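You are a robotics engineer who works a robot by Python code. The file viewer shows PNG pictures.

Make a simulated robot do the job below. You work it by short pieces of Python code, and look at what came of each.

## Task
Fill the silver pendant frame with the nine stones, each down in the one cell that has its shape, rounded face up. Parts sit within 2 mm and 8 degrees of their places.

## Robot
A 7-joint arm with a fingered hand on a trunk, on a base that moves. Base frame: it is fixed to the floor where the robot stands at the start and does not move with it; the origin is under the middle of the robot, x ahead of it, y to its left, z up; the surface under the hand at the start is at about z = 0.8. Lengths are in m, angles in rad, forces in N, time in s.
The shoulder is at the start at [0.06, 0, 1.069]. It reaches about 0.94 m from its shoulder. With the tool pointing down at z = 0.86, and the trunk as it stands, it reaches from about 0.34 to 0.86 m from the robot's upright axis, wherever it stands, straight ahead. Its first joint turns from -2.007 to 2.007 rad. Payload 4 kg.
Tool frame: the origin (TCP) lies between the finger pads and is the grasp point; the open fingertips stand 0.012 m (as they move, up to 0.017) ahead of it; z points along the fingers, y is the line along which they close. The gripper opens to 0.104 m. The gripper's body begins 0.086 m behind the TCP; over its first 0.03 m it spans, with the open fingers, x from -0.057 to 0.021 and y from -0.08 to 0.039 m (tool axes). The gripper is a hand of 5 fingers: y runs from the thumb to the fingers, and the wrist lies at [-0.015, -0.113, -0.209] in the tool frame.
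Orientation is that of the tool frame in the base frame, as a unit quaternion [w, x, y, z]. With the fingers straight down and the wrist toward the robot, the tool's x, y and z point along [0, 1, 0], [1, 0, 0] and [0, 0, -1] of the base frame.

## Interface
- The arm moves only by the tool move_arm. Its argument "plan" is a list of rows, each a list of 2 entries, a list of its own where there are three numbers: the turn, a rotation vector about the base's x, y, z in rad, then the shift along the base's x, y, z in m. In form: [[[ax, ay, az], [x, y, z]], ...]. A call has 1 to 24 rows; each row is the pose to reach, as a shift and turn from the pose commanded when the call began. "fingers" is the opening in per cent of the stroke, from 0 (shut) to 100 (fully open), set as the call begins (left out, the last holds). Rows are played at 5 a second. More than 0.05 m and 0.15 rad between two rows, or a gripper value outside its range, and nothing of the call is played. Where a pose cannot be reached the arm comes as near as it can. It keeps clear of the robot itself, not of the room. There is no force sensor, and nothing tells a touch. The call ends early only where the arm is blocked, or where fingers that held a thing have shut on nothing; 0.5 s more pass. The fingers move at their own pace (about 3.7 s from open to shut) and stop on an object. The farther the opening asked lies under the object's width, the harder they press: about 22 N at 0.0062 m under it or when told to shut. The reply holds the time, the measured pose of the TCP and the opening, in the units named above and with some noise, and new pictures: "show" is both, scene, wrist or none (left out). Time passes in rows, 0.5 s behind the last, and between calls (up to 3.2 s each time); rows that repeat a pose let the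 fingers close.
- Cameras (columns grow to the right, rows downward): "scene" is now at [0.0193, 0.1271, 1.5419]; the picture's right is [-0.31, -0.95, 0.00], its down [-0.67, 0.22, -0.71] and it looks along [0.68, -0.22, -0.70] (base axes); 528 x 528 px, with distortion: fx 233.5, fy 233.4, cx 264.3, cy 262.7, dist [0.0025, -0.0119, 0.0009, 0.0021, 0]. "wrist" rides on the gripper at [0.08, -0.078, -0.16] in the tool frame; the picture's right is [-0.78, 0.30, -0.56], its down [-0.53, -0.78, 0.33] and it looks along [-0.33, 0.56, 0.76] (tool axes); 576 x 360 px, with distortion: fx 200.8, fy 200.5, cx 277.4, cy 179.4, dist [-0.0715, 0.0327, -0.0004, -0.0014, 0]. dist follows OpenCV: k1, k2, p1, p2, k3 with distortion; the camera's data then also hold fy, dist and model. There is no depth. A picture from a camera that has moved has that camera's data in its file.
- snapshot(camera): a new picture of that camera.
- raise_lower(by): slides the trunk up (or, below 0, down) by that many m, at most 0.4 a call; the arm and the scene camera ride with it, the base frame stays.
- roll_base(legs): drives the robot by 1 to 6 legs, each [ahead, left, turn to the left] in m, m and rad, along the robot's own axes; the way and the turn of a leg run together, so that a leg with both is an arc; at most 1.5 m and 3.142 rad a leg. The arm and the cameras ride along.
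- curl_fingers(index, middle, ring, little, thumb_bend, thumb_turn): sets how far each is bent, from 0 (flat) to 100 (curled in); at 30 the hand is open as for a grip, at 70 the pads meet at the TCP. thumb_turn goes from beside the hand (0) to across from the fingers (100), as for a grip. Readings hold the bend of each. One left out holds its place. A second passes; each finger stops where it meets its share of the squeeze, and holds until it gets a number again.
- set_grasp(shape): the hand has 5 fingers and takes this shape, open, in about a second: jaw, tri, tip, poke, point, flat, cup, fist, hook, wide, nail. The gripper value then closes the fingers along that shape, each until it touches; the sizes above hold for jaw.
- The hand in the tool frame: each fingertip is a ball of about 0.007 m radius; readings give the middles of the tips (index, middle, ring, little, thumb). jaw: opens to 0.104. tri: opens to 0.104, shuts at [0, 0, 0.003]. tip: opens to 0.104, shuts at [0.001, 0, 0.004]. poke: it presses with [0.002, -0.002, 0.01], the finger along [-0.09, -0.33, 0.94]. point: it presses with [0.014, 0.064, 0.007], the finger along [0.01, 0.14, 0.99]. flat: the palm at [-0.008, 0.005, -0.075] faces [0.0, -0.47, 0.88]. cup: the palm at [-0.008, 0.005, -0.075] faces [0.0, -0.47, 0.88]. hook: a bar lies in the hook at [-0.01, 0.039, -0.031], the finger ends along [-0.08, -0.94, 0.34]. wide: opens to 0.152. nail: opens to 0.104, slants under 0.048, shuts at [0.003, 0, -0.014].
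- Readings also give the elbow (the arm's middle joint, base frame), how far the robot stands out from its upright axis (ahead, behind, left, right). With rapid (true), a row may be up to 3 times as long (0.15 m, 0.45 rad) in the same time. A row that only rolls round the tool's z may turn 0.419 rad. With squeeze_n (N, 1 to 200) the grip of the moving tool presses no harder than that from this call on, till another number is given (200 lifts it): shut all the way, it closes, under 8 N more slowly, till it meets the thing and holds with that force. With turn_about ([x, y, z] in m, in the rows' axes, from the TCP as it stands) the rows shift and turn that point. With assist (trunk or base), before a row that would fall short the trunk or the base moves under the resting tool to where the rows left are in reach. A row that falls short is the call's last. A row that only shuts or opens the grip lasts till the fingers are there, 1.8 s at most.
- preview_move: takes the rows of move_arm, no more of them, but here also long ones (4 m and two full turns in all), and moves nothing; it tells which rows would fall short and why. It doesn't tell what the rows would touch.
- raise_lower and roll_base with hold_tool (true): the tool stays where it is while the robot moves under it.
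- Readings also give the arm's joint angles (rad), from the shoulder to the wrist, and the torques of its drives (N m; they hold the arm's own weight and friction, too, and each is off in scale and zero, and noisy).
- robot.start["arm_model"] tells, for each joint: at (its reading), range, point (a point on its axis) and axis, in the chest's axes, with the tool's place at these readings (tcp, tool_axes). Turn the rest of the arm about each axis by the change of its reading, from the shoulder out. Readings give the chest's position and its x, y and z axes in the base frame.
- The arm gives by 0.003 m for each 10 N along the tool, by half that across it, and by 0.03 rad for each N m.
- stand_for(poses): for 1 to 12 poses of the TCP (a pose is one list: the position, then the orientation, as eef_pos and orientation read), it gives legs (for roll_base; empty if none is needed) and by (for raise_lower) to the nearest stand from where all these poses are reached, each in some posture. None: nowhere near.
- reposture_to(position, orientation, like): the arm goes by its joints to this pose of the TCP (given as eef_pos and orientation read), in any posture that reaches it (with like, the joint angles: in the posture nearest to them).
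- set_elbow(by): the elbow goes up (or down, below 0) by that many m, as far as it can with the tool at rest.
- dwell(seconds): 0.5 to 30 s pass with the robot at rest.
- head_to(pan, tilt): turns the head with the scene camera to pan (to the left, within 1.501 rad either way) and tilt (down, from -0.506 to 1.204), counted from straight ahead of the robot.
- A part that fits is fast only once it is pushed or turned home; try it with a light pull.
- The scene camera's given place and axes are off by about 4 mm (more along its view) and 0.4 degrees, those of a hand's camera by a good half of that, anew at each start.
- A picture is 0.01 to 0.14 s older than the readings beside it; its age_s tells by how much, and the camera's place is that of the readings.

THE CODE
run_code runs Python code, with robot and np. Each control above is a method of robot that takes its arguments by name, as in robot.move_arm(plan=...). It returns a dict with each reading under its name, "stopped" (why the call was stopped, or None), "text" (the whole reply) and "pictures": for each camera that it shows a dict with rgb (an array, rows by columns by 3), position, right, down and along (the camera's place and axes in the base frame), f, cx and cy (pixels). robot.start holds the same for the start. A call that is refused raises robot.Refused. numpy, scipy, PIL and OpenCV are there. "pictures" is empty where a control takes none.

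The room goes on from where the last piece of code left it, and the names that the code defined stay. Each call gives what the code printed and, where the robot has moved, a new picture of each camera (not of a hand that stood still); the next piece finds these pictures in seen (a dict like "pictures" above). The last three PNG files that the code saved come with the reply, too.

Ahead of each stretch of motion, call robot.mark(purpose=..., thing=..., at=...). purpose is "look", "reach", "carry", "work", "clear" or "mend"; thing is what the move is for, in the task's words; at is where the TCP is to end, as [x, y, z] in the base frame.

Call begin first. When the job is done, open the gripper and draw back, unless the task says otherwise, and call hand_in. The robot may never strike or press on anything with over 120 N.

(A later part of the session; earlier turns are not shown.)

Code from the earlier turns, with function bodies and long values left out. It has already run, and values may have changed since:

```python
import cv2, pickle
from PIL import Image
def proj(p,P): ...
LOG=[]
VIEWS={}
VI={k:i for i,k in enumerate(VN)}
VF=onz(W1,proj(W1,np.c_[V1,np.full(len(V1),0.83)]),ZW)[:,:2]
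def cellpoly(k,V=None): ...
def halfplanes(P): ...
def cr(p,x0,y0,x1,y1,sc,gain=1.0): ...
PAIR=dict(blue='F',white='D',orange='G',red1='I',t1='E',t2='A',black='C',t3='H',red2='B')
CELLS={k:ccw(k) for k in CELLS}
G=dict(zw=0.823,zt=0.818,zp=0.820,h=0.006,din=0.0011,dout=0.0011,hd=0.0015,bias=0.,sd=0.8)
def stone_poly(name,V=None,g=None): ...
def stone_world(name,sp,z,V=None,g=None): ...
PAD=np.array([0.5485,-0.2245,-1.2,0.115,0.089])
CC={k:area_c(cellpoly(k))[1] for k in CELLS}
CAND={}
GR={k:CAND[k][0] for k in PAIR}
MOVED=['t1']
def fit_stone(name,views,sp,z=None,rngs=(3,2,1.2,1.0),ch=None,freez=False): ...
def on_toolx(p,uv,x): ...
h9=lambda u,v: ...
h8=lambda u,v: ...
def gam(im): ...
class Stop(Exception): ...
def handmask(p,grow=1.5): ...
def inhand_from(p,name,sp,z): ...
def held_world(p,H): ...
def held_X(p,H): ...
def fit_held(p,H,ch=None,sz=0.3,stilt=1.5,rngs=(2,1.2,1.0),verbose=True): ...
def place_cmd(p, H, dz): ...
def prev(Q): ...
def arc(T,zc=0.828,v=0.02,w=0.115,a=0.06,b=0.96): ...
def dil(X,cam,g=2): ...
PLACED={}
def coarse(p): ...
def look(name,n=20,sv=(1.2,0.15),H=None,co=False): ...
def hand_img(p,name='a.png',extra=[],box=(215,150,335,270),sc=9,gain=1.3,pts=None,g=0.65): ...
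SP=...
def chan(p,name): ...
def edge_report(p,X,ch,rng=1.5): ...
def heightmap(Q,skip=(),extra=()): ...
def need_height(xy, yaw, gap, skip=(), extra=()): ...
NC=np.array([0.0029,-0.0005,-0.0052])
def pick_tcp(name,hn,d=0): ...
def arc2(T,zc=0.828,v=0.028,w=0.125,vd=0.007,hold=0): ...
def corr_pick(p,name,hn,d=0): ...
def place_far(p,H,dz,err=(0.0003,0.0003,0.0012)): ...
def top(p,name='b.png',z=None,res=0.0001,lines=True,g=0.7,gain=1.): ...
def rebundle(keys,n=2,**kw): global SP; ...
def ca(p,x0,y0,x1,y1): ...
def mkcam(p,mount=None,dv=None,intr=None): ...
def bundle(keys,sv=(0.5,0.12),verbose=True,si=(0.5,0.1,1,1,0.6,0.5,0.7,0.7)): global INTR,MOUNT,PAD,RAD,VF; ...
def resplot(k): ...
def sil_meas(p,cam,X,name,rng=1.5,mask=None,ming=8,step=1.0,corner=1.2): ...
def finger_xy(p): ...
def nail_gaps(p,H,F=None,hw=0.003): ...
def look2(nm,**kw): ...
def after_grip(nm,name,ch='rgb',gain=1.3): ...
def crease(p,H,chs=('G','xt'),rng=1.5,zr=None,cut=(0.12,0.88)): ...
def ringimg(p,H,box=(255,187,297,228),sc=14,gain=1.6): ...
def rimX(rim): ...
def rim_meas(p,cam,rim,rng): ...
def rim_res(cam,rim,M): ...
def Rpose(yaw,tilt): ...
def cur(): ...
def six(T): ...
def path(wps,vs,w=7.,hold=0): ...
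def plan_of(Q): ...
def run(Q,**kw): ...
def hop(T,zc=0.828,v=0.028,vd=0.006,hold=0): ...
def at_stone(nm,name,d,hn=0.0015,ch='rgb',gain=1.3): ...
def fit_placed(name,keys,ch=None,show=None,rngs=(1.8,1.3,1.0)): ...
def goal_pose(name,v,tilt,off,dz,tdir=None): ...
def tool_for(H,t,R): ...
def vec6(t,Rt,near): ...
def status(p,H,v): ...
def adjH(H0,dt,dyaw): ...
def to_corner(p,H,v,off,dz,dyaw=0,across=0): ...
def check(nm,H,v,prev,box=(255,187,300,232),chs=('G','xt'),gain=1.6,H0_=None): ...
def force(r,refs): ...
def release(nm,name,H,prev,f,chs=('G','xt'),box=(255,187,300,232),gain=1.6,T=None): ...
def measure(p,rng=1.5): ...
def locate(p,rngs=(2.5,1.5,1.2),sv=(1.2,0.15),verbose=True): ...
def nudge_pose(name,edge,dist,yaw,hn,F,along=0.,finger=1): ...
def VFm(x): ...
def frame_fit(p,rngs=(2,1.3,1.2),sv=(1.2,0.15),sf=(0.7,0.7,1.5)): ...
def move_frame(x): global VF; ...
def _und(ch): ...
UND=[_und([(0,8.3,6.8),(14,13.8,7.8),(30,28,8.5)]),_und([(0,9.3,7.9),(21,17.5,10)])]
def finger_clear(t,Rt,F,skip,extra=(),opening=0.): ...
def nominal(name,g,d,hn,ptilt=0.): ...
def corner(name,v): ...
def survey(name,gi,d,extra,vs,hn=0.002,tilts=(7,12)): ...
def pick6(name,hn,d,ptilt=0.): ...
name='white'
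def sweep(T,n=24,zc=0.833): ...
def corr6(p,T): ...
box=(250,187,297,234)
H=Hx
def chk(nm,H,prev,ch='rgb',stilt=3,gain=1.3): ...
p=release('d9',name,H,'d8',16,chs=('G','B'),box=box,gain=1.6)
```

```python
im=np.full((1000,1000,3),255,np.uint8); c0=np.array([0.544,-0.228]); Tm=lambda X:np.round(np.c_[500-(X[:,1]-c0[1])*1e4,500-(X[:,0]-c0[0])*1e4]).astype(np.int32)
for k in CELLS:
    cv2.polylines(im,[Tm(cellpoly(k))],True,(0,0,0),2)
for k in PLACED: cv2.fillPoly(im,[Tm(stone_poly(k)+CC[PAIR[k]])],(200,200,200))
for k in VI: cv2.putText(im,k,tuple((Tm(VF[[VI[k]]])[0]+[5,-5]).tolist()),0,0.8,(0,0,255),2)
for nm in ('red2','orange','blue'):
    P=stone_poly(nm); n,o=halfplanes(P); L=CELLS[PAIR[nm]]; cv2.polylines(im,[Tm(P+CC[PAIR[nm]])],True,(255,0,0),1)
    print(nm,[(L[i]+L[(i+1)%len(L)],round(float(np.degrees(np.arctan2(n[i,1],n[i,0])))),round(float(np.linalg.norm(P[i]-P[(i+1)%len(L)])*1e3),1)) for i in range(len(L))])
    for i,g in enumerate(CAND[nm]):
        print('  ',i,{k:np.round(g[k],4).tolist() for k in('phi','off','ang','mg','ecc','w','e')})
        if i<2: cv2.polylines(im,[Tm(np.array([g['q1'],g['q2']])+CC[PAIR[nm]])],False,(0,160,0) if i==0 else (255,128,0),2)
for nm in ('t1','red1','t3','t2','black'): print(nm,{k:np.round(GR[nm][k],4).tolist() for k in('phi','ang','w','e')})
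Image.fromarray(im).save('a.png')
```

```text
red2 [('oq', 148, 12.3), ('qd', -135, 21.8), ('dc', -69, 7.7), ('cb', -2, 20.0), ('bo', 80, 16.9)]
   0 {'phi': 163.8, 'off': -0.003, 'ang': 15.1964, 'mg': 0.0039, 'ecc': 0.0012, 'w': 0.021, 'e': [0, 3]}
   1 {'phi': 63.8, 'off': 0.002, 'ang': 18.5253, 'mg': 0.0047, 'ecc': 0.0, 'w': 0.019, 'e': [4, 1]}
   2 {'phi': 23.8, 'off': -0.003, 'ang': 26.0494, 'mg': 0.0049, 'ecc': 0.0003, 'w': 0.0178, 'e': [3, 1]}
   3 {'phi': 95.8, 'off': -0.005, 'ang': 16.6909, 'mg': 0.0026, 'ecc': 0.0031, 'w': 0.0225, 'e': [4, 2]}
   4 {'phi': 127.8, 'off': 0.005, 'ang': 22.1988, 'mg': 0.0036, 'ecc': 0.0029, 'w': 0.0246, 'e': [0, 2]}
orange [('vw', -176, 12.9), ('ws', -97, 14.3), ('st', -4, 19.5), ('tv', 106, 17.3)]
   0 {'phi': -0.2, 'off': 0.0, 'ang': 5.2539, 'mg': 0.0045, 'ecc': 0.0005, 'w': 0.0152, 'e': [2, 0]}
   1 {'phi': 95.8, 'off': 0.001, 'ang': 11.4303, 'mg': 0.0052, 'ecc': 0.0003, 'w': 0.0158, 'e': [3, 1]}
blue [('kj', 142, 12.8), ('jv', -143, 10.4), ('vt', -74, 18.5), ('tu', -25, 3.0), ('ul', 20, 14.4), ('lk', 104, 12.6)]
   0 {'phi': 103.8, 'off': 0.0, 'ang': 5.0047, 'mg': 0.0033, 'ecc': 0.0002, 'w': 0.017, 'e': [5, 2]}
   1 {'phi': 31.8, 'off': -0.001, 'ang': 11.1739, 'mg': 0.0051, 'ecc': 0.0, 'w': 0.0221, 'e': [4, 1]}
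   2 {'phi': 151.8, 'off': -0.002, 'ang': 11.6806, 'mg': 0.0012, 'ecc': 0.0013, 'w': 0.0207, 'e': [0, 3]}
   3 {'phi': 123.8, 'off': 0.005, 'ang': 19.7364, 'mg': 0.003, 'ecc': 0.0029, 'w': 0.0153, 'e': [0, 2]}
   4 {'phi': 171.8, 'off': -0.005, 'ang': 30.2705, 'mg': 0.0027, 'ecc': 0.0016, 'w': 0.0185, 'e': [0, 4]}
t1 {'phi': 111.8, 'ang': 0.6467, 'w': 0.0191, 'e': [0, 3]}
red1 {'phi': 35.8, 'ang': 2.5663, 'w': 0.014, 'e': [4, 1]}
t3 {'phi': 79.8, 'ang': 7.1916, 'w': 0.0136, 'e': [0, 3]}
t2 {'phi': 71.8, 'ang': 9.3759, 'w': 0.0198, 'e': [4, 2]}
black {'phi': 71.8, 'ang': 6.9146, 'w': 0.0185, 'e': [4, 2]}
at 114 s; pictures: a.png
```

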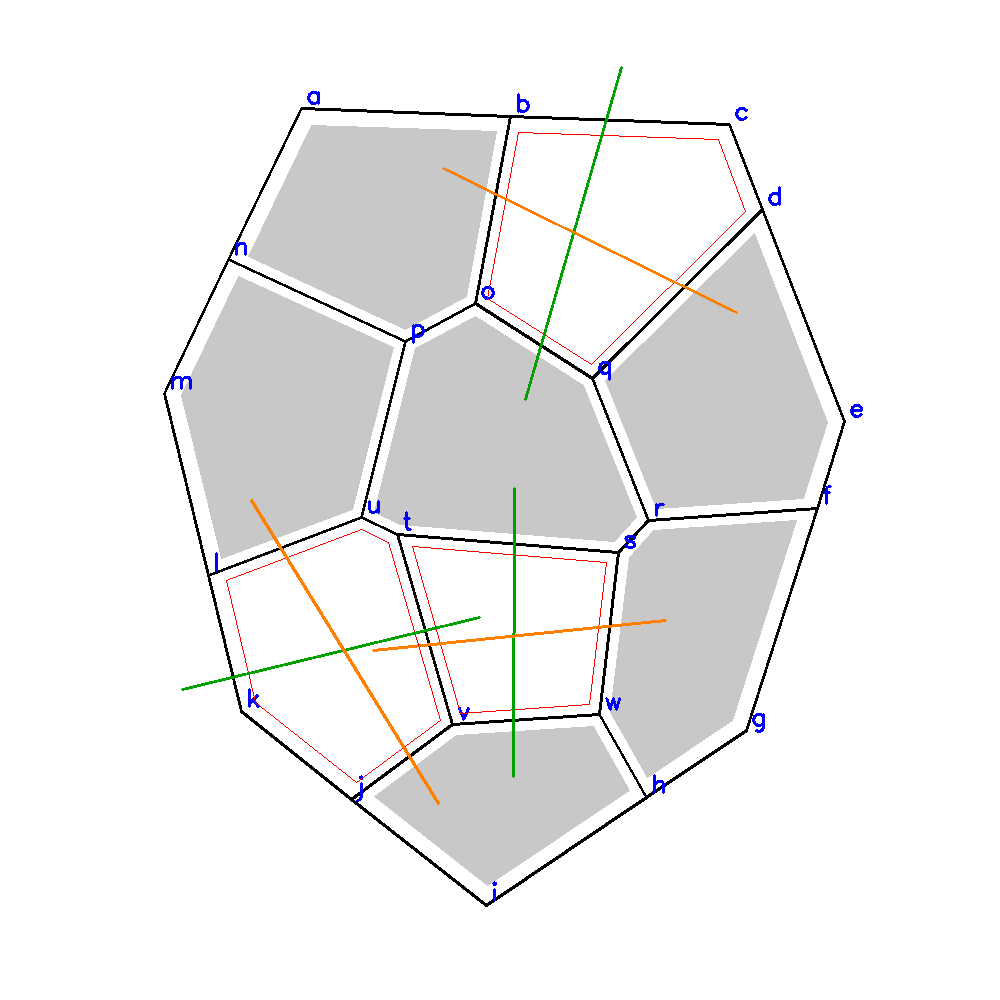

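```python
name='red2'; P=stone_poly(name); L=CELLS['B']; qv=P[L.index('q')]; n,o=halfplanes(P); ie=(L+L).index('cb')
def vgrip(phi,tn,r=0.0054):
    u=np.array([np.cos(np.radians(phi)),np.sin(np.radians(phi))]); q1=qv+r*np.array([np.cos(np.radians(tn)),np.sin(np.radians(tn))])
    s=(o[ie]+r-n[ie]@q1)/(n[ie]@-u); q2=q1-s*u
    return dict(phi=phi,q1=q1,q2=q2,c1=qv,c2=q2-r*n[ie],w=s-2*r,ang=0,ecc=abs(np.cross(u,q1)),off=0,mg=0,e=(0,3))
for phi,tn in ((172,164),(175,168),(169,160)):
    g=vgrip(phi,tn); GR[name]=g; print('phi',phi,'w',round(g['w']*1e3,1),'ecc',round(g['ecc']*1e3,1))
    for pt in (0,-3,-5,-7):
        Tp,cl=pick6(name,0.0022,-180,pt); Hn,Fn=nominal(name,g,-180,0.0022,pt)
        print('  ptilt',pt,Tp.round(4),cl,[(v_,tl,finger_clear(*tool_for(Hn,*goal_pose(name,v_,tl,0,-0.001)),Fn,[name],(),0),finger_clear(*tool_for(Hn,*goal_pose(name,v_,tl,0,-0.002)),Fn,[name],(),0.0025)) for v_,tl in (('c',14),('c',18),('b',18))])
print(PAD)
```

```text
phi 172 w 22.9 ecc 0.4
  ptilt 0 [ 0.575  -0.2917  0.8076 98.2035  0.      0.    ] [-0.8, 2.2] [('c', 14, [2.0, 2.5], [4.9, 1.4]), ('c', 18, [2.1, 4.2], [4.5, 3.0]), ('b', 18, [2.2, 3.3], [5.1, 1.7])]
  ptilt -3 [ 0.575  -0.2914  0.8076 98.2035  2.9693  0.4281] [1.5, 1.4] [('c', 14, [2.6, 1.9], [5.6, 0.7]), ('c', 18, [2.8, 3.6], [5.7, 2.3]), ('b', 18, [2.7, 2.6], [5.8, 1.0])]
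  ptilt -5 [ 0.575  -0.2913  0.8076 98.2035  4.9488  0.7135] [3.0, 0.9] [('c', 14, [3.0, 1.5], [6.1, 0.3]), ('c', 18, [3.2, 3.2], [6.1, 1.9]), ('b', 18, [3.1, 2.1], [6.3, 0.5])]
  ptilt -7 [ 0.5749 -0.2911  0.8077 98.2035  6.9284  0.9988] [3.8, 0.4] [('c', 14, [3.4, 1.1], [6.6, -0.2]), ('c', 18, [3.6, 2.8], [6.6, 1.4]), ('b', 18, [3.5, 1.6], [6.7, -0.0])]
phi 175 w 22.9 ecc 1.0
  ptilt 0 [  0.5745  -0.2917   0.8076 101.2035   0.       0.    ] [-1.1, 2.2] [('c', 14, [2.1, 2.5], [5.0, 1.2]), ('c', 18, [2.3, 4.1], [4.8, 2.9]), ('b', 18, [2.0, 3.4], [4.9, 1.7])]
  ptilt -3 [  0.5744  -0.2915   0.8076 101.2035   2.9428   0.5829] [1.2, 1.4] [('c', 14, [2.7, 1.9], [5.7, 0.6]), ('c', 18, [2.9, 3.5], [5.8, 2.2]), ('b', 18, [2.6, 2.6], [5.6, 1.0])]
  ptilt -5 [  0.5744  -0.2913   0.8076 101.2035   4.9047   0.9715] [2.8, 0.9] [('c', 14, [3.1, 1.5], [6.2, 0.1]), ('c', 18, [3.3, 3.1], [6.3, 1.8]), ('b', 18, [2.9, 2.1], [6.1, 0.5])]
  ptilt -7 [  0.5744  -0.2911   0.8077 101.2035   6.8666   1.3601] [3.8, 0.4] [('c', 14, [3.5, 1.0], [6.7, -0.3]), ('c', 18, [3.7, 2.7], [6.8, 1.3]), ('b', 18, [3.3, 1.7], [6.5, 0.1])]
phi 169 w 23.1 ecc 0.2
  ptilt 0 [ 0.5756 -0.2917  0.8076 95.2035  0.      0.    ] [-0.5, 2.2] [('c', 14, [1.9, 2.5], [0.3, 1.6]), ('c', 18, [2.0, 4.2], [0.3, 3.1]), ('b', 18, [2.3, 3.3], [5.3, 1.7])]
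  ptilt -3 [ 0.5756 -0.2914  0.8076 95.2035  2.9876  0.2721] [1.8, 1.4] [('c', 14, [2.5, 1.9], [1.0, 0.9]), ('c', 18, [2.6, 3.6], [5.5, 2.4]), ('b', 18, [2.9, 2.5], [6.0, 0.9])]
  ptilt -5 [ 0.5755 -0.2912  0.8076 95.2035  4.9794  0.4535] [3.1, 0.9] [('c', 14, [3.0, 1.5], [1.5, 0.5]), ('c', 18, [3.0, 3.2], [6.0, 2.0]), ('b', 18, [3.3, 2.0], [6.5, 0.4])]
  ptilt -7 [ 0.5755 -0.291   0.8077 95.2035  6.9712  0.6349] [3.7, 0.4] [('c', 14, [3.4, 1.1], [6.5, 0.0]), ('c', 18, [3.4, 2.8], [6.5, 1.6]), ('b', 18, [3.7, 1.5], [6.9, -0.1])]
[ 0.55012663 -0.22862783 -1.92572033  0.11575759  0.09074799]
at 114 s; pictures: none, as the robot has not moved
```

```python
GR[name]=vgrip(172,164); CAND[name].insert(0,GR[name])
Tp,cl=pick6(name,0.0022,-180,-3); Th=Tp+[-0.0003,0,0.009,0,0,0]
robot.mark(purpose='reach',thing='second red stone',at=Tp[:3].tolist())
c=cur(); A=c+[0,0.0005,0.008,0,1,0.3]; Mid=c+0.3*(Th-c); Mid[2]=0.837; Mid[4:]=c[4:]+0.7*(Th-c)[4:]
Q=path([A,Mid],[0.005,0.02]); print(Q.round(4))
print(robot.preview_move(plan=plan_of(np.vstack([Q,Th[None]])))['text'])
r=run(Q)
p=look2('d10',co=True); frame_fit(p)
Hs=inhand_from(p,'white',np.r_[CC['D'],0],G['zw']-0.003); crease(p,Hs,('G','B'),rng=2.5)
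uv=proj(mkcam(p),np.r_[CC['D'],G['zw']][None])[0].round().astype(int); bx=(uv[0]-24,uv[1]-24,uv[0]+24,uv[1]+24)
Image.fromarray(np.hstack([ringimg(p,Hs,box=bx,gain=1.3,sc=14),gam(cr(p,*bx,14,1.3))])).save('a.png'); top(p,gain=1.3);
```

```text
[[  0.5489  -0.239    0.8195 -14.4795 -20.4885  -3.0702]
 [  0.5489  -0.2387   0.8241 -14.4795 -19.8397  -2.8802]
 [  0.5492  -0.2395   0.8268 -12.8492 -18.538   -2.6295]
 [  0.5503  -0.2417   0.8294  -8.1213 -16.1317  -2.2618]
 [  0.5518  -0.2449   0.8318  -1.5066 -13.093   -1.8333]
 [  0.5535  -0.2484   0.8339   5.7703  -9.8988  -1.4009]
 [  0.555   -0.2516   0.8355  12.4844  -7.0265  -1.0216]
 [  0.5562  -0.254    0.8366  17.411   -4.9532  -0.7523]
 [  0.5566  -0.2549   0.837   19.3254  -4.1561  -0.6498]]
every row is in reach
fingertips at the last pose, as now bent (base frame): [[0.57, -0.278, 0.832], [0.584, -0.296, 0.873], [0.601, -0.296, 0.881], [0.613, -0.296, 0.886], [0.577, -0.308, 0.833]]
t 116.0 stopped None pos [0.5571, -0.2557, 0.8391] err mm [ 0.5 -0.8  2.1] rot err deg [-0.19  0.07 -0.02] w 0.0168
  bend [73.0, 93.0, 95.0, 96.0, 50.0, 100.0] tips [[0.0029, 0.0155, -0.0133], [-0.0094, -0.0037, -0.0477], [-0.0243, -0.0064, -0.0545], [-0.0374, -0.0078, -0.0617], [0.0016, -0.0173, -0.0149]] 
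  q [1.131, 0.956, 0.721, 1.599, -0.131, 0.347, -1.021] tau [0.6, -17.0, 4.89, -5.12, 0.29, -0.38, 0.03] chest [0.0003, -0.0002, 1.0686] base [-0.0001, -0.0015, 0.005]
settled err mm [-0.89 -0.43  0.79] deg [-0.13  0.06 -0.14]
[ 0.5 -0.5  0.   0.   0.   0. ]
dv [ 0.29 -0.68 -0.58 -0.05  0.08  0.14] n 97 452 ridge 0.08 cost 0.28 stone pts {'blue': 72, 'orange': 71, 'red2': 9}
  frame-only shift [0.06 0.02] ridge 0.065
vision tcp [ 0.5561 -0.256   0.8372] err [-0.54 -1.09  0.21] rot [-0.19  0.14  0.  ]
frame shift at pin mm, turn deg [-0.15  0.07  0.27] dv [ 0.26 -0.8  -0.61  0.01  0.09  0.15] n 93 ridge 0.048 cost 0.25
   G ts: k=23 off=-0.17 ang=1.6 sd=0.07 | rq: k=14 off=0.36 ang=0.5 sd=0.05 | qo: k=13 off=0.48 ang=0.3 sd=0.08 | op: k=6 off=0.48 ang=0.8 sd=0.03 | pu: k=14 off=2.13 ang=0.6 sd=0.08
   B ts: k=23 off=-0.17 ang=1.5 sd=0.07 | rq: k=14 off=0.36 ang=0.5 sd=0.05 | qo: k=13 off=0.48 ang=0.3 sd=0.08 | op: k=6 off=0.48 ang=0.8 sd=0.03 | pu: k=14 off=2.12 ang=0.6 sd=0.09
at 116 s; pictures: scene, wrist, a.png, b.png
```

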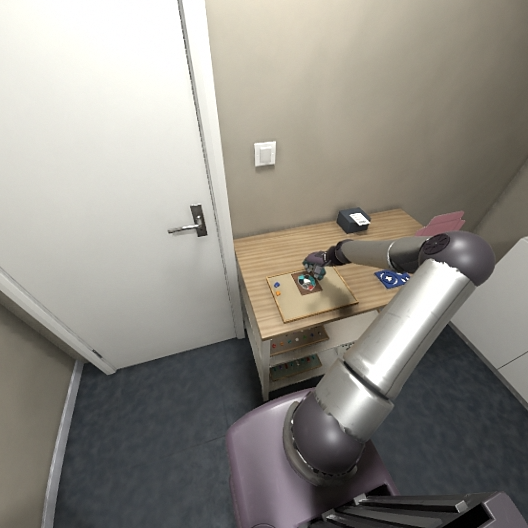

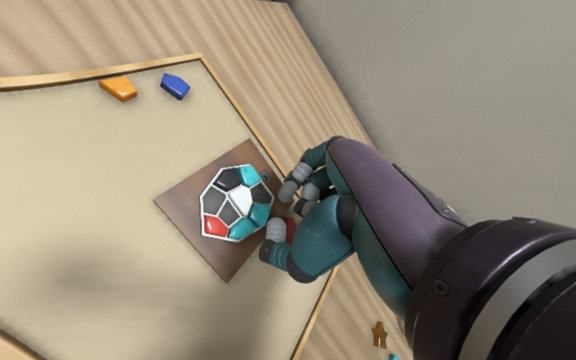

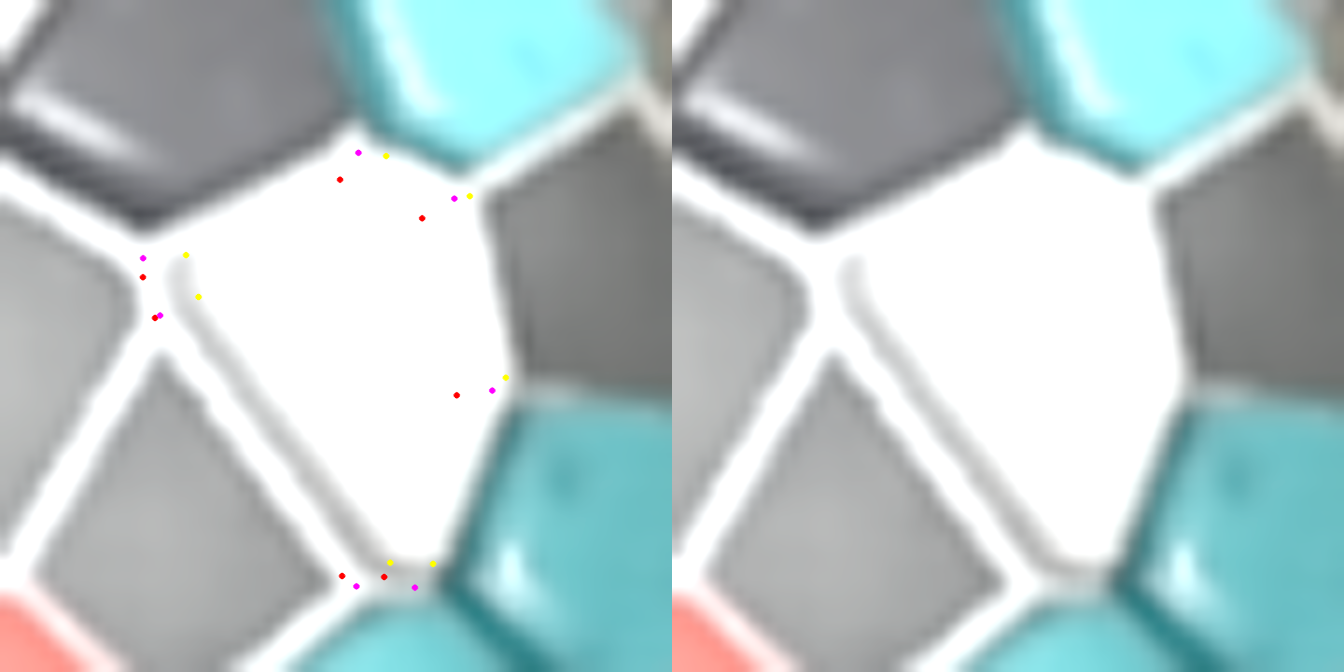

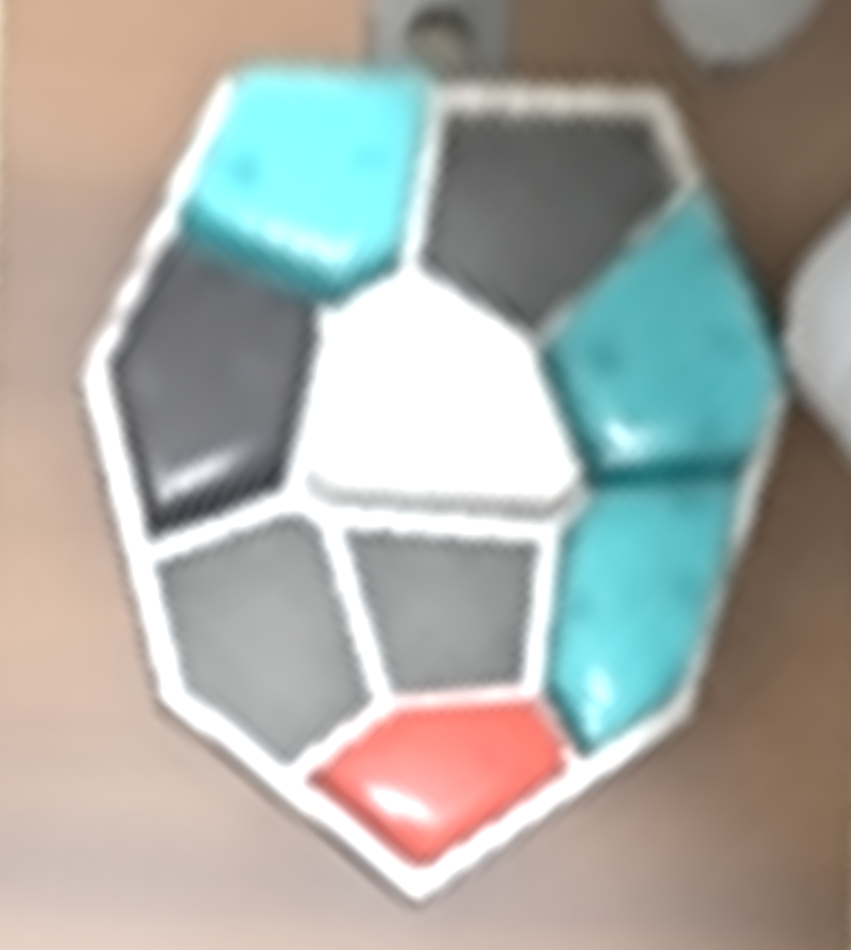

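```python
move_frame(np.array([-0.12,0.05,0.25]))
c=cur(); B=Th-0.02*(Th-c); B[2]=Th[2]+0.008; Mid=c+0.7*(Th-c); Mid[2]=0.834
Q=path([Mid,B,Th],[0.02,0.012,0.005]); print(len(Q))
r=run(Q,fingers=29)
MOVED.append(name)
p=look2('b1',co=True); old=SP[name].copy()
sp,M=fit_stone(name,[p],SP[name],ch='xred',rngs=(2,1.2,1.0)); print('was',(old*[1e3,1e3,1]).round(2)); fit_stone(name,[p],SP[name],ch='rgb',rngs=(2,1.2,1.0)); print((finger_xy(p)*1e3).round(2).tolist())
hand_img(p,extra=[stone_world(name,sp,G['zt'])],pts=M[0],box=(240,173,315,253),sc=12,gain=1.3);
```

```text
15
t 119.4 stopped None pos [0.5755, -0.2923, 0.8163] err mm [ 0.8 -0.9 -0.3] rot err deg [-0.12 -0.1  -0.17] w 0.0298
  bend [70.0, 93.0, 95.0, 96.0, 50.0, 100.0] tips [[0.0015, 0.0225, -0.0133], [-0.0094, -0.0037, -0.0477], [-0.0243, -0.0064, -0.0545], [-0.0374, -0.0078, -0.0617], [0.002, -0.0231, -0.0155]] 
  q [0.808, 1.513, 0.906, 0.41, -0.365, 1.791, -2.189] tau [-0.28, -23.27, 2.54, -4.07, 0.7, 0.62, 0.01] chest [0.0014, -0.0009, 1.069] base [-0.0001, -0.0015, 0.005]
settled err mm [-0.71 -1.03 -1.47] deg [ 0.01  0.06 -0.07]
[1.5 0.5 0.  0.  0.  0. ]
dv [ 0.55 -1.2   1.42  0.08 -0.04  0.13] n 33 302 ridge 0.04 cost 0.23 stone pts {'blue': 21, 'orange': 25}
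  frame-only shift [0.04 0.04] ridge 0.025
vision tcp [ 0.5746 -0.2936  0.8166] err [-0.12 -2.18 -0.05] rot [0.09 0.01 0.05]
red2 fit [ 572.5  -290.23  106.09   -0.  ] n [59] mad 0.14 mean -0.13
was [ 572.3  -290.28  105.95]
red2 fit [ 572.54 -290.34  106.8     0.  ] n [68] mad 0.18 mean 0.15
[[2.09, 22.07], [2.83, -22.77]]
at 119 s; pictures: scene, wrist, a.png
```

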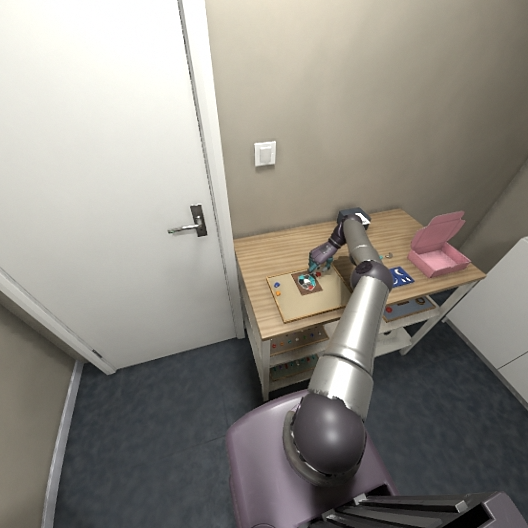

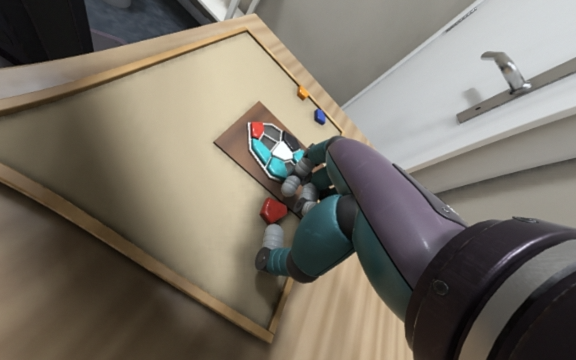

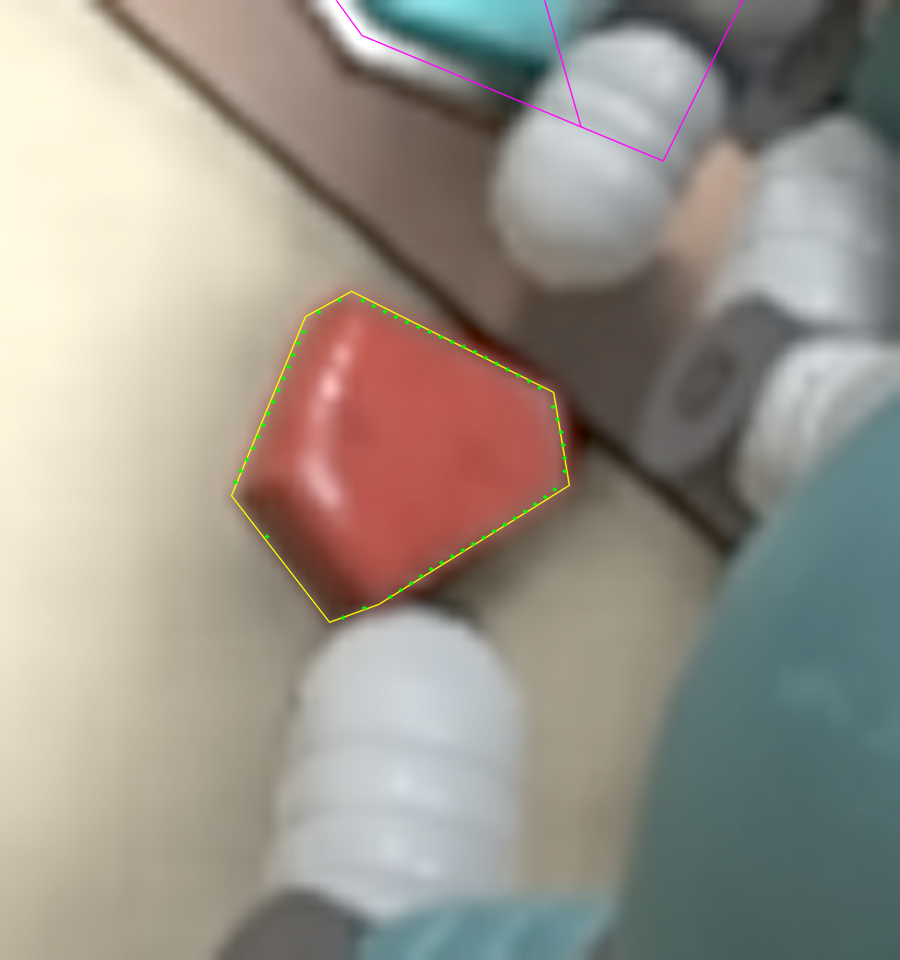

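```python
SP[name]=(sp+np.array([0.57254,-0.29034,106.8]))/2
Tp,cl=pick6(name,0.0022,-180,-3); T=corr6(p,Tp); T[1]-=0.0005; T[2]-=0.0002
F=finger_xy(p); print(cl,finger_clear(Tp[:3],Rpose(Tp[3],Tp[4:]),F,[name],(),-0.0018))
ref=[LOG[-1]]
r=run(path([T],0.003),fingers=26)
p=look2('b2',co=True)
sp,M=fit_stone(name,[p],SP[name],ch='xred',rngs=(1.5,1.2,1.0))
H0=inhand_from(p,name,sp,G['zt']); print('in hand',H0['t'].round(4),'nail height',round((H0['t'][2]-NC[2])*1e3,1),'fingers',(finger_xy(p)*1e3).round(2).tolist(),'gaps',nail_gaps(p,H0).round(2),'q',((H0['R']@np.r_[qv,0.003]+H0['t'])*1e3).round(2))
Hn=nominal(name,GR[name],-180,0.0022,-3)[0]; print('nominal',Hn['t'].round(4),'q',((Hn['R']@np.r_[qv,0.003]+Hn['t'])*1e3).round(2), force(LOG[-1],ref))
hand_img(p,extra=[stone_world(name,sp,G['zt'])],pts=M[0],box=(240,173,315,253),sc=12,gain=1.3);
```

```text
correction [ 0.65  2.2  -8.95  0.44 -0.09  0.01]
[1.5, 1.4] [1.3, 1.4]
t 120.4 stopped None pos [0.5759, -0.2911, 0.8102] err mm [ 0.5 -1.4  2.7] rot err deg [ 0.11 -0.09 -0.06] w 0.0278
  bend [71.0, 93.0, 95.0, 96.0, 50.0, 100.0] tips [[0.0029, 0.0204, -0.0137], [-0.0094, -0.0037, -0.0477], [-0.0243, -0.0064, -0.0545], [-0.0364, -0.0074, -0.061], [0.0016, -0.0202, -0.0144]] 
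  q [0.803, 1.525, 0.902, 0.405, -0.365, 1.782, -2.194] tau [0.17, -20.67, 2.32, -3.2, 0.44, 0.33, 0.02] chest [0.0011, -0.0009, 1.0691] base [-0.0001, -0.0015, 0.005]
settled err mm [-0.28 -1.49  1.22] deg [ 0.03 -0.04 -0.09]
[1. 1. 0. 0. 0. 0.]
dv [ 0.07 -0.92  1.18  0.14  0.01  0.12] n 33 298 ridge 0.054 cost 0.23 stone pts {'blue': 22, 'orange': 23}
  frame-only shift [0.   0.05] ridge 0.039
vision tcp [ 0.5751 -0.2921  0.8099] err [-0.22 -2.36  2.4 ] rot [ 0.17 -0.03  0.03]
red2 fit [ 572.47 -290.2   106.42   -0.  ] n [55] mad 0.11 mean -0.1
in hand [ 0.0024  0.0023 -0.0009] nail height 4.6 fingers [[2.14, 20.62], [2.23, -21.2]] gaps [8.64 9.86] q [  1.96 -11.34  -4.64]
nominal [ 0.0025  0.0017 -0.0032] q [  2.21 -11.96  -6.9 ] [ 0.2 -0.5  4. ]
at 120 s; pictures: scene, wrist, a.png
```

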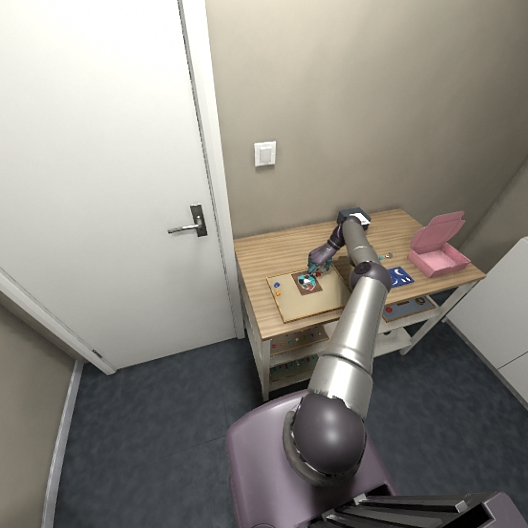

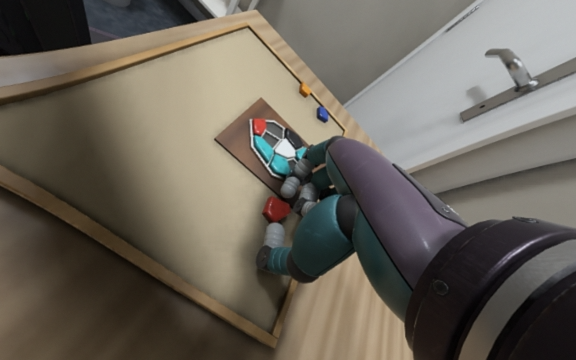

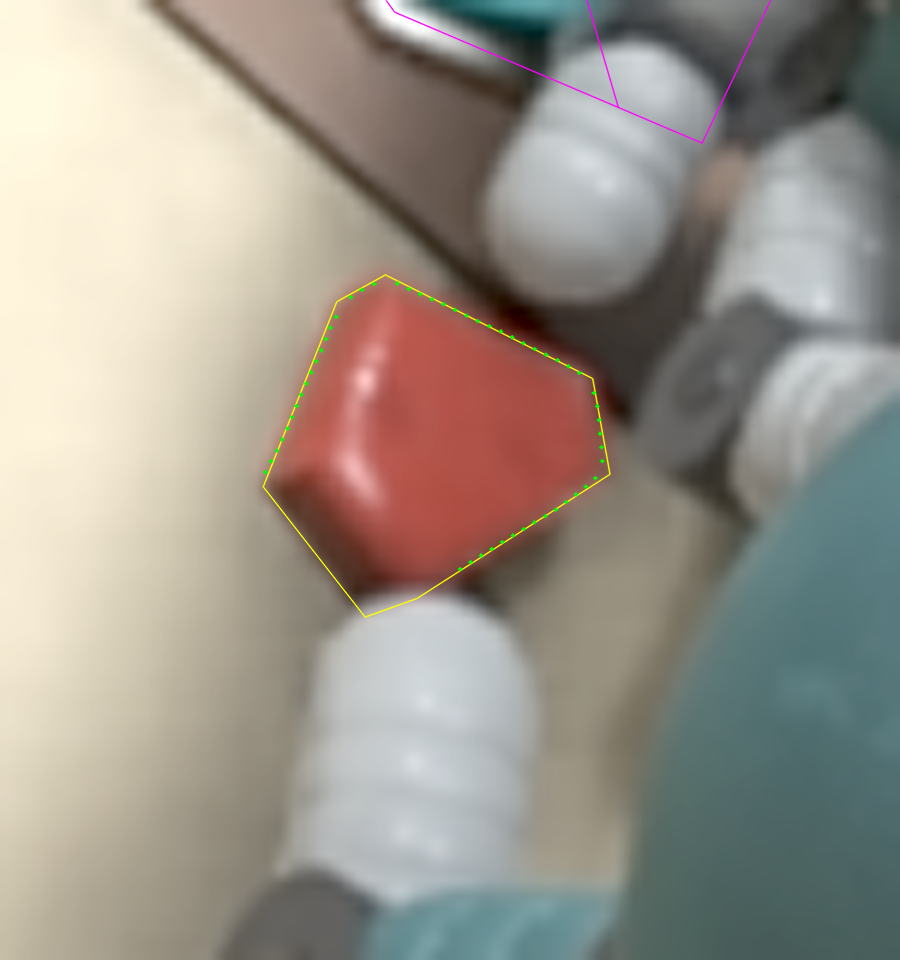

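```python
T=cur()+[-0.0004,0.0001,-0.0025,0,0,0]
r=run(path([T],0.002))
p=look2('b3',co=True)
sp,M=fit_stone(name,[p],SP[name],ch='xred',rngs=(1.5,1.2,1.0))
H0=inhand_from(p,name,sp,G['zt']); hn=(H0['t'][2]-NC[2])*1e3; F=finger_xy(p); qx=(H0['R']@np.r_[qv,0.003]+H0['t'])*1e3
print('in hand',H0['t'].round(4),'nail height',round(hn,1),'fingers',(F*1e3).round(2).tolist(),'gaps',nail_gaps(p,H0).round(2),'q',qx.round(2),force(LOG[-1],[LOG[-2]]))
if 1.2<hn<2.8 and 0.1<F[1,0]*1e3-qx[0]<1.6:
    r=run(np.array([cur()]),fingers=0,squeeze_n=5); SP[name]=sp
    p,H0=after_grip('b4',name,ch='xred'); print('q',((H0['R']@np.r_[qv,0.003]+H0['t'])*1e3).round(2))
```

```text
t 121.3 stopped None pos [0.5749, -0.2899, 0.8095] err mm [-0.1 -0.3  4.5] rot err deg [ 0.45 -0.06 -0.4 ] w 0.0275
  bend [71.0, 93.0, 95.0, 96.0, 50.0, 100.0] tips [[0.0029, 0.0204, -0.0137], [-0.0094, -0.0037, -0.0477], [-0.0243, -0.0064, -0.0545], [-0.0364, -0.0074, -0.061], [0.0018, -0.0221, -0.0148]] 
  q [0.794, 1.538, 0.904, 0.377, -0.361, 1.799, -2.196] tau [-0.67, -17.85, 0.77, -2.69, -0.19, -0.07, 0.01] chest [0.0014, -0.0004, 1.0704] base [-0.0001, -0.0015, 0.005]
settled err mm [-0.57 -1.75  5.3 ] deg [ 0.66  0.12 -0.22]
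[ 1. -2.  0.  0.  0.  0.]
dv [ 0.77 -0.79 -0.86  0.02 -0.    0.08] n 43 304 ridge 0.044 cost 0.23 stone pts {'blue': 21, 'orange': 23}
  frame-only shift [0.07 0.07] ridge 0.038
vision tcp [ 0.5752 -0.2921  0.8094] err [ 0.27 -2.47  4.44] rot [ 0.68  0.12 -0.14]
red2 fit [ 572.73 -290.04  105.9    -0.  ] n [65] mad 0.14 mean -0.14
in hand [ 0.0022  0.0025 -0.0013] nail height 4.2 fingers [[2.18, 20.65], [2.2, -21.2]] gaps [ 8.52 10.06] q [  1.86 -11.14  -5.2 ] [0.4 0.2 5.5]
at 121 s; pictures: scene, wrist
```

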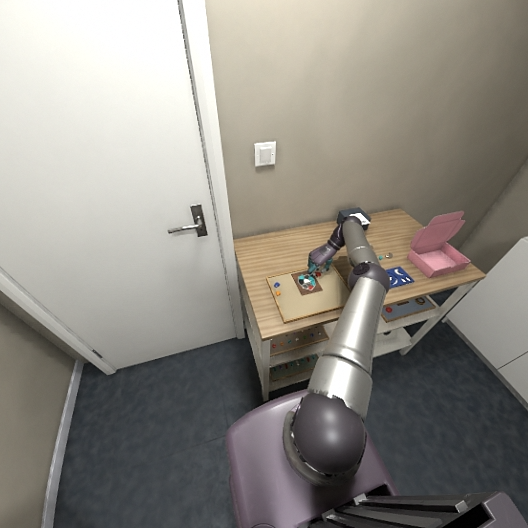

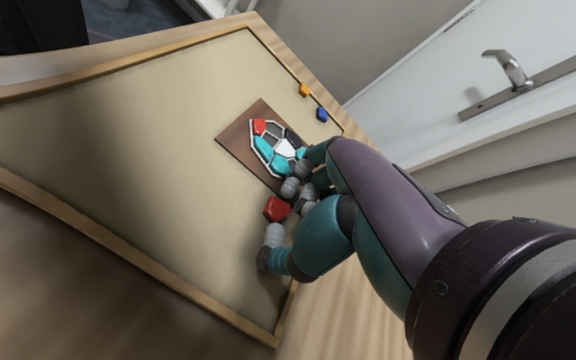

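```python
cam=mkcam(p); frame_fit(p)
for f,sg,(S,L_,U) in zip(F,(1,-1),UND):
    X=np.c_[f[0]+L_,f[1]+sg*(S-0.0054),NC[2]-U]@cam['Rt'].T+cam['t']; cl=(X[:,2]-G['zt']-heightmap(X[:,:2],[name],()))*1e3
    for s0 in np.arange(0,0.045,0.003):
        m=(S>=s0)&(S<s0+0.003)
        if m.any(): i=np.where(m)[0][cl[m].argmin()]; print(sg,round(S[i]*1e3,1),round(L_[i]*1e3,1),'U',round(U[i]*1e3,1),'xyz',(X[i]-[0,0,G['zt']]).round(4),'cl',cl[i].round(1))
Image.fromarray(np.hstack([hand_img(VIEWS[k],box=(240,135,335,285),sc=6,gain=1.3) for k in('b1','b2','b3')])).save('a.png')
```

```text
frame shift at pin mm, turn deg [-0.18 -0.03  0.27] dv [ 0.68 -0.77 -1.12  0.07  0.02  0.07] n 43 ridge 0.033 cost 0.2
1 2.5 -4.5 U 0.6 xyz [ 0.5751 -0.2746  0.0058] cl 4.5
1 3.0 -4.5 U 0.8 xyz [ 0.575  -0.2741  0.0059] cl 4.6
1 6.0 -4.5 U 1.5 xyz [ 0.5746 -0.2712  0.0069] cl 5.6
1 9.0 -4.5 U 2.3 xyz [ 0.5742 -0.2683  0.0078] cl 6.5
1 12.0 -4.5 U 3.0 xyz [ 0.5738 -0.2654  0.0088] cl 7.5
1 15.0 0.0 U 4.2 xyz [ 0.5689 -0.2631  0.0102] cl 8.9
1 20.5 3.5 U 6.9 xyz [ 0.5647 -0.2584  0.0132] cl 7.4
1 23.5 1.5 U 7.4 xyz [ 0.5663 -0.2552  0.0139] cl 4.0
1 24.0 1.0 U 7.7 xyz [ 0.5667 -0.2546  0.0142] cl 4.0
1 27.0 1.5 U 10.2 xyz [ 0.5658 -0.2519  0.0169] cl 5.9
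1 30.0 2.5 U 13.0 xyz [ 0.5644 -0.2492  0.0199] cl 9.2
1 33.0 3.5 U 16.0 xyz [ 0.563  -0.2466  0.0231] cl 12.9
1 36.0 5.0 U 19.6 xyz [ 0.5612 -0.2441  0.0269] cl 17.1
1 39.0 7.0 U 24.8 xyz [ 0.5588 -0.2417  0.0323] cl 22.5
1 42.0 0.0 U 22.6 xyz [ 0.5653 -0.2376  0.0303] cl 29.0
-1 0.0 -4.5 U 0.0 xyz [ 0.5798 -0.3077  0.003 ] cl 3.0
-1 3.0 -4.5 U 0.8 xyz [ 0.5802 -0.3108  0.0036] cl 3.6
-1 6.0 0.0 U 1.4 xyz [ 0.5762 -0.3144  0.004 ] cl 4.0
-1 9.0 0.0 U 2.1 xyz [ 0.5766 -0.3174  0.0045] cl 4.5
-1 12.0 0.0 U 3.0 xyz [ 0.577  -0.3204  0.0052] cl 5.2
-1 15.0 0.0 U 3.8 xyz [ 0.5774 -0.3234  0.0059] cl 5.9
-1 18.0 0.0 U 4.7 xyz [ 0.5779 -0.3265  0.0065] cl 6.5
-1 21.0 0.0 U 5.6 xyz [ 0.5783 -0.3295  0.0072] cl 7.2
-1 24.0 0.0 U 6.4 xyz [ 0.5787 -0.3325  0.0079] cl 7.9
-1 27.0 0.0 U 7.3 xyz [ 0.5791 -0.3355  0.0085] cl 8.5
-1 30.0 0.0 U 8.2 xyz [ 0.5796 -0.3385  0.0092] cl 9.2
-1 33.0 0.0 U 10.0 xyz [ 0.58   -0.3416  0.0108] cl 10.8
-1 36.0 0.0 U 14.7 xyz [ 0.5805 -0.3449  0.0154] cl 15.4
at 121 s; pictures: a.png
```

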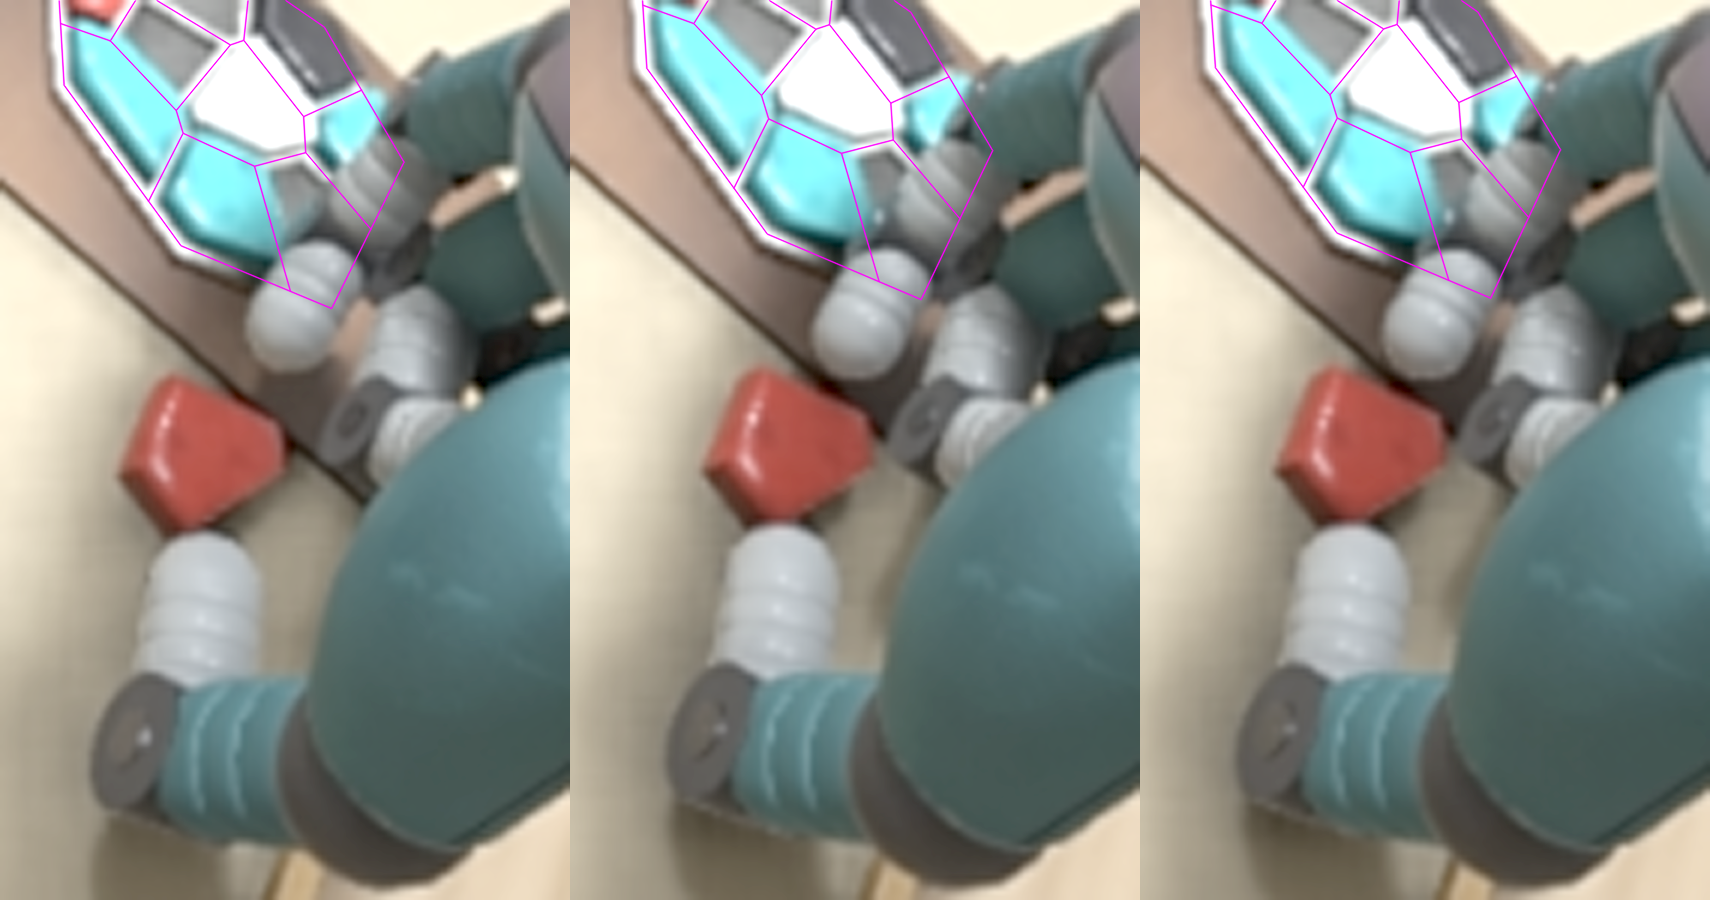

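```python
T=cur()+[0,-0.0002,0.0017,0,1.98,0.29]
robot.mark(purpose='reach',thing='second red stone',at=T[:3].tolist())
r=run(path([T],0.002,w=1.0),fingers=20)
p=look2('b4',co=True)
sp,M=fit_stone(name,[p],SP[name],ch='xred',rngs=(1.5,1.2,1.0))
H0=inhand_from(p,name,sp,G['zt']); hn=(H0['t'][2]-NC[2])*1e3; F=finger_xy(p); qx=(H0['R']@np.r_[qv,0.003]+H0['t'])*1e3
print('in hand',H0['t'].round(4),'nail height',round(hn,1),'fingers',(F*1e3).round(2).tolist(),'gaps',nail_gaps(p,H0).round(2),'q',qx.round(2),force(LOG[-1],[LOG[-4]]),force(LOG[-2],[LOG[-4]]))
hand_img(p,extra=[stone_world(name,sp,G['zt'])],pts=M[0],box=(240,173,315,253),sc=12,gain=1.3);
```

```text
t 122.5 stopped None pos [0.5764, -0.2912, 0.8081] err mm [ 1.4 -1.4  1.4] rot err deg [-0.39 -0.25 -0.52] w 0.0205
  bend [72.0, 98.0, 100.0, 100.0, 50.0, 100.0] tips [[0.0021, 0.0167, -0.014], [-0.009, -0.0037, -0.0547], [-0.025, -0.0065, -0.0623], [-0.0364, -0.0073, -0.0685], [0.0033, -0.0184, -0.0154]] 
  q [0.791, 1.55, 0.908, 0.353, -0.353, 1.817, -2.201] tau [-0.56, -22.19, 2.21, -3.89, 0.73, 0.37, -0.04] chest [0.0018, -0.0005, 1.0703] base [-0.0001, -0.0015, 0.005]
settled err mm [-0.92 -0.91  0.82] deg [-0.35 -0.03 -0.35]
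[ 1.  -0.5  0.   0.   0.   0. ]
dv [ 0.58 -1.23  0.2   0.06 -0.04  0.08] n 41 299 ridge 0.057 cost 0.23 stone pts {'blue': 21, 'orange': 23}
  frame-only shift [0.06 0.08] ridge 0.05
vision tcp [ 0.5747 -0.2919  0.8077] err [-0.27 -2.05  1.01] rot [-0.29 -0.07 -0.28]
red2 fit [ 573.17 -289.18  103.35   -0.  ] n [36] mad 0.09 mean -0.13
in hand [ 0.0011  0.0031 -0.003 ] nail height 2.5 fingers [[2.63, 17.19], [3.1, -17.26]] gaps [4.61 6.86] q [  1.38 -10.4   -7.08] [-0.7 -0.4  1.8] [ 0.6 -0.3  9.5]
at 123 s; pictures: scene, wrist, a.png
```

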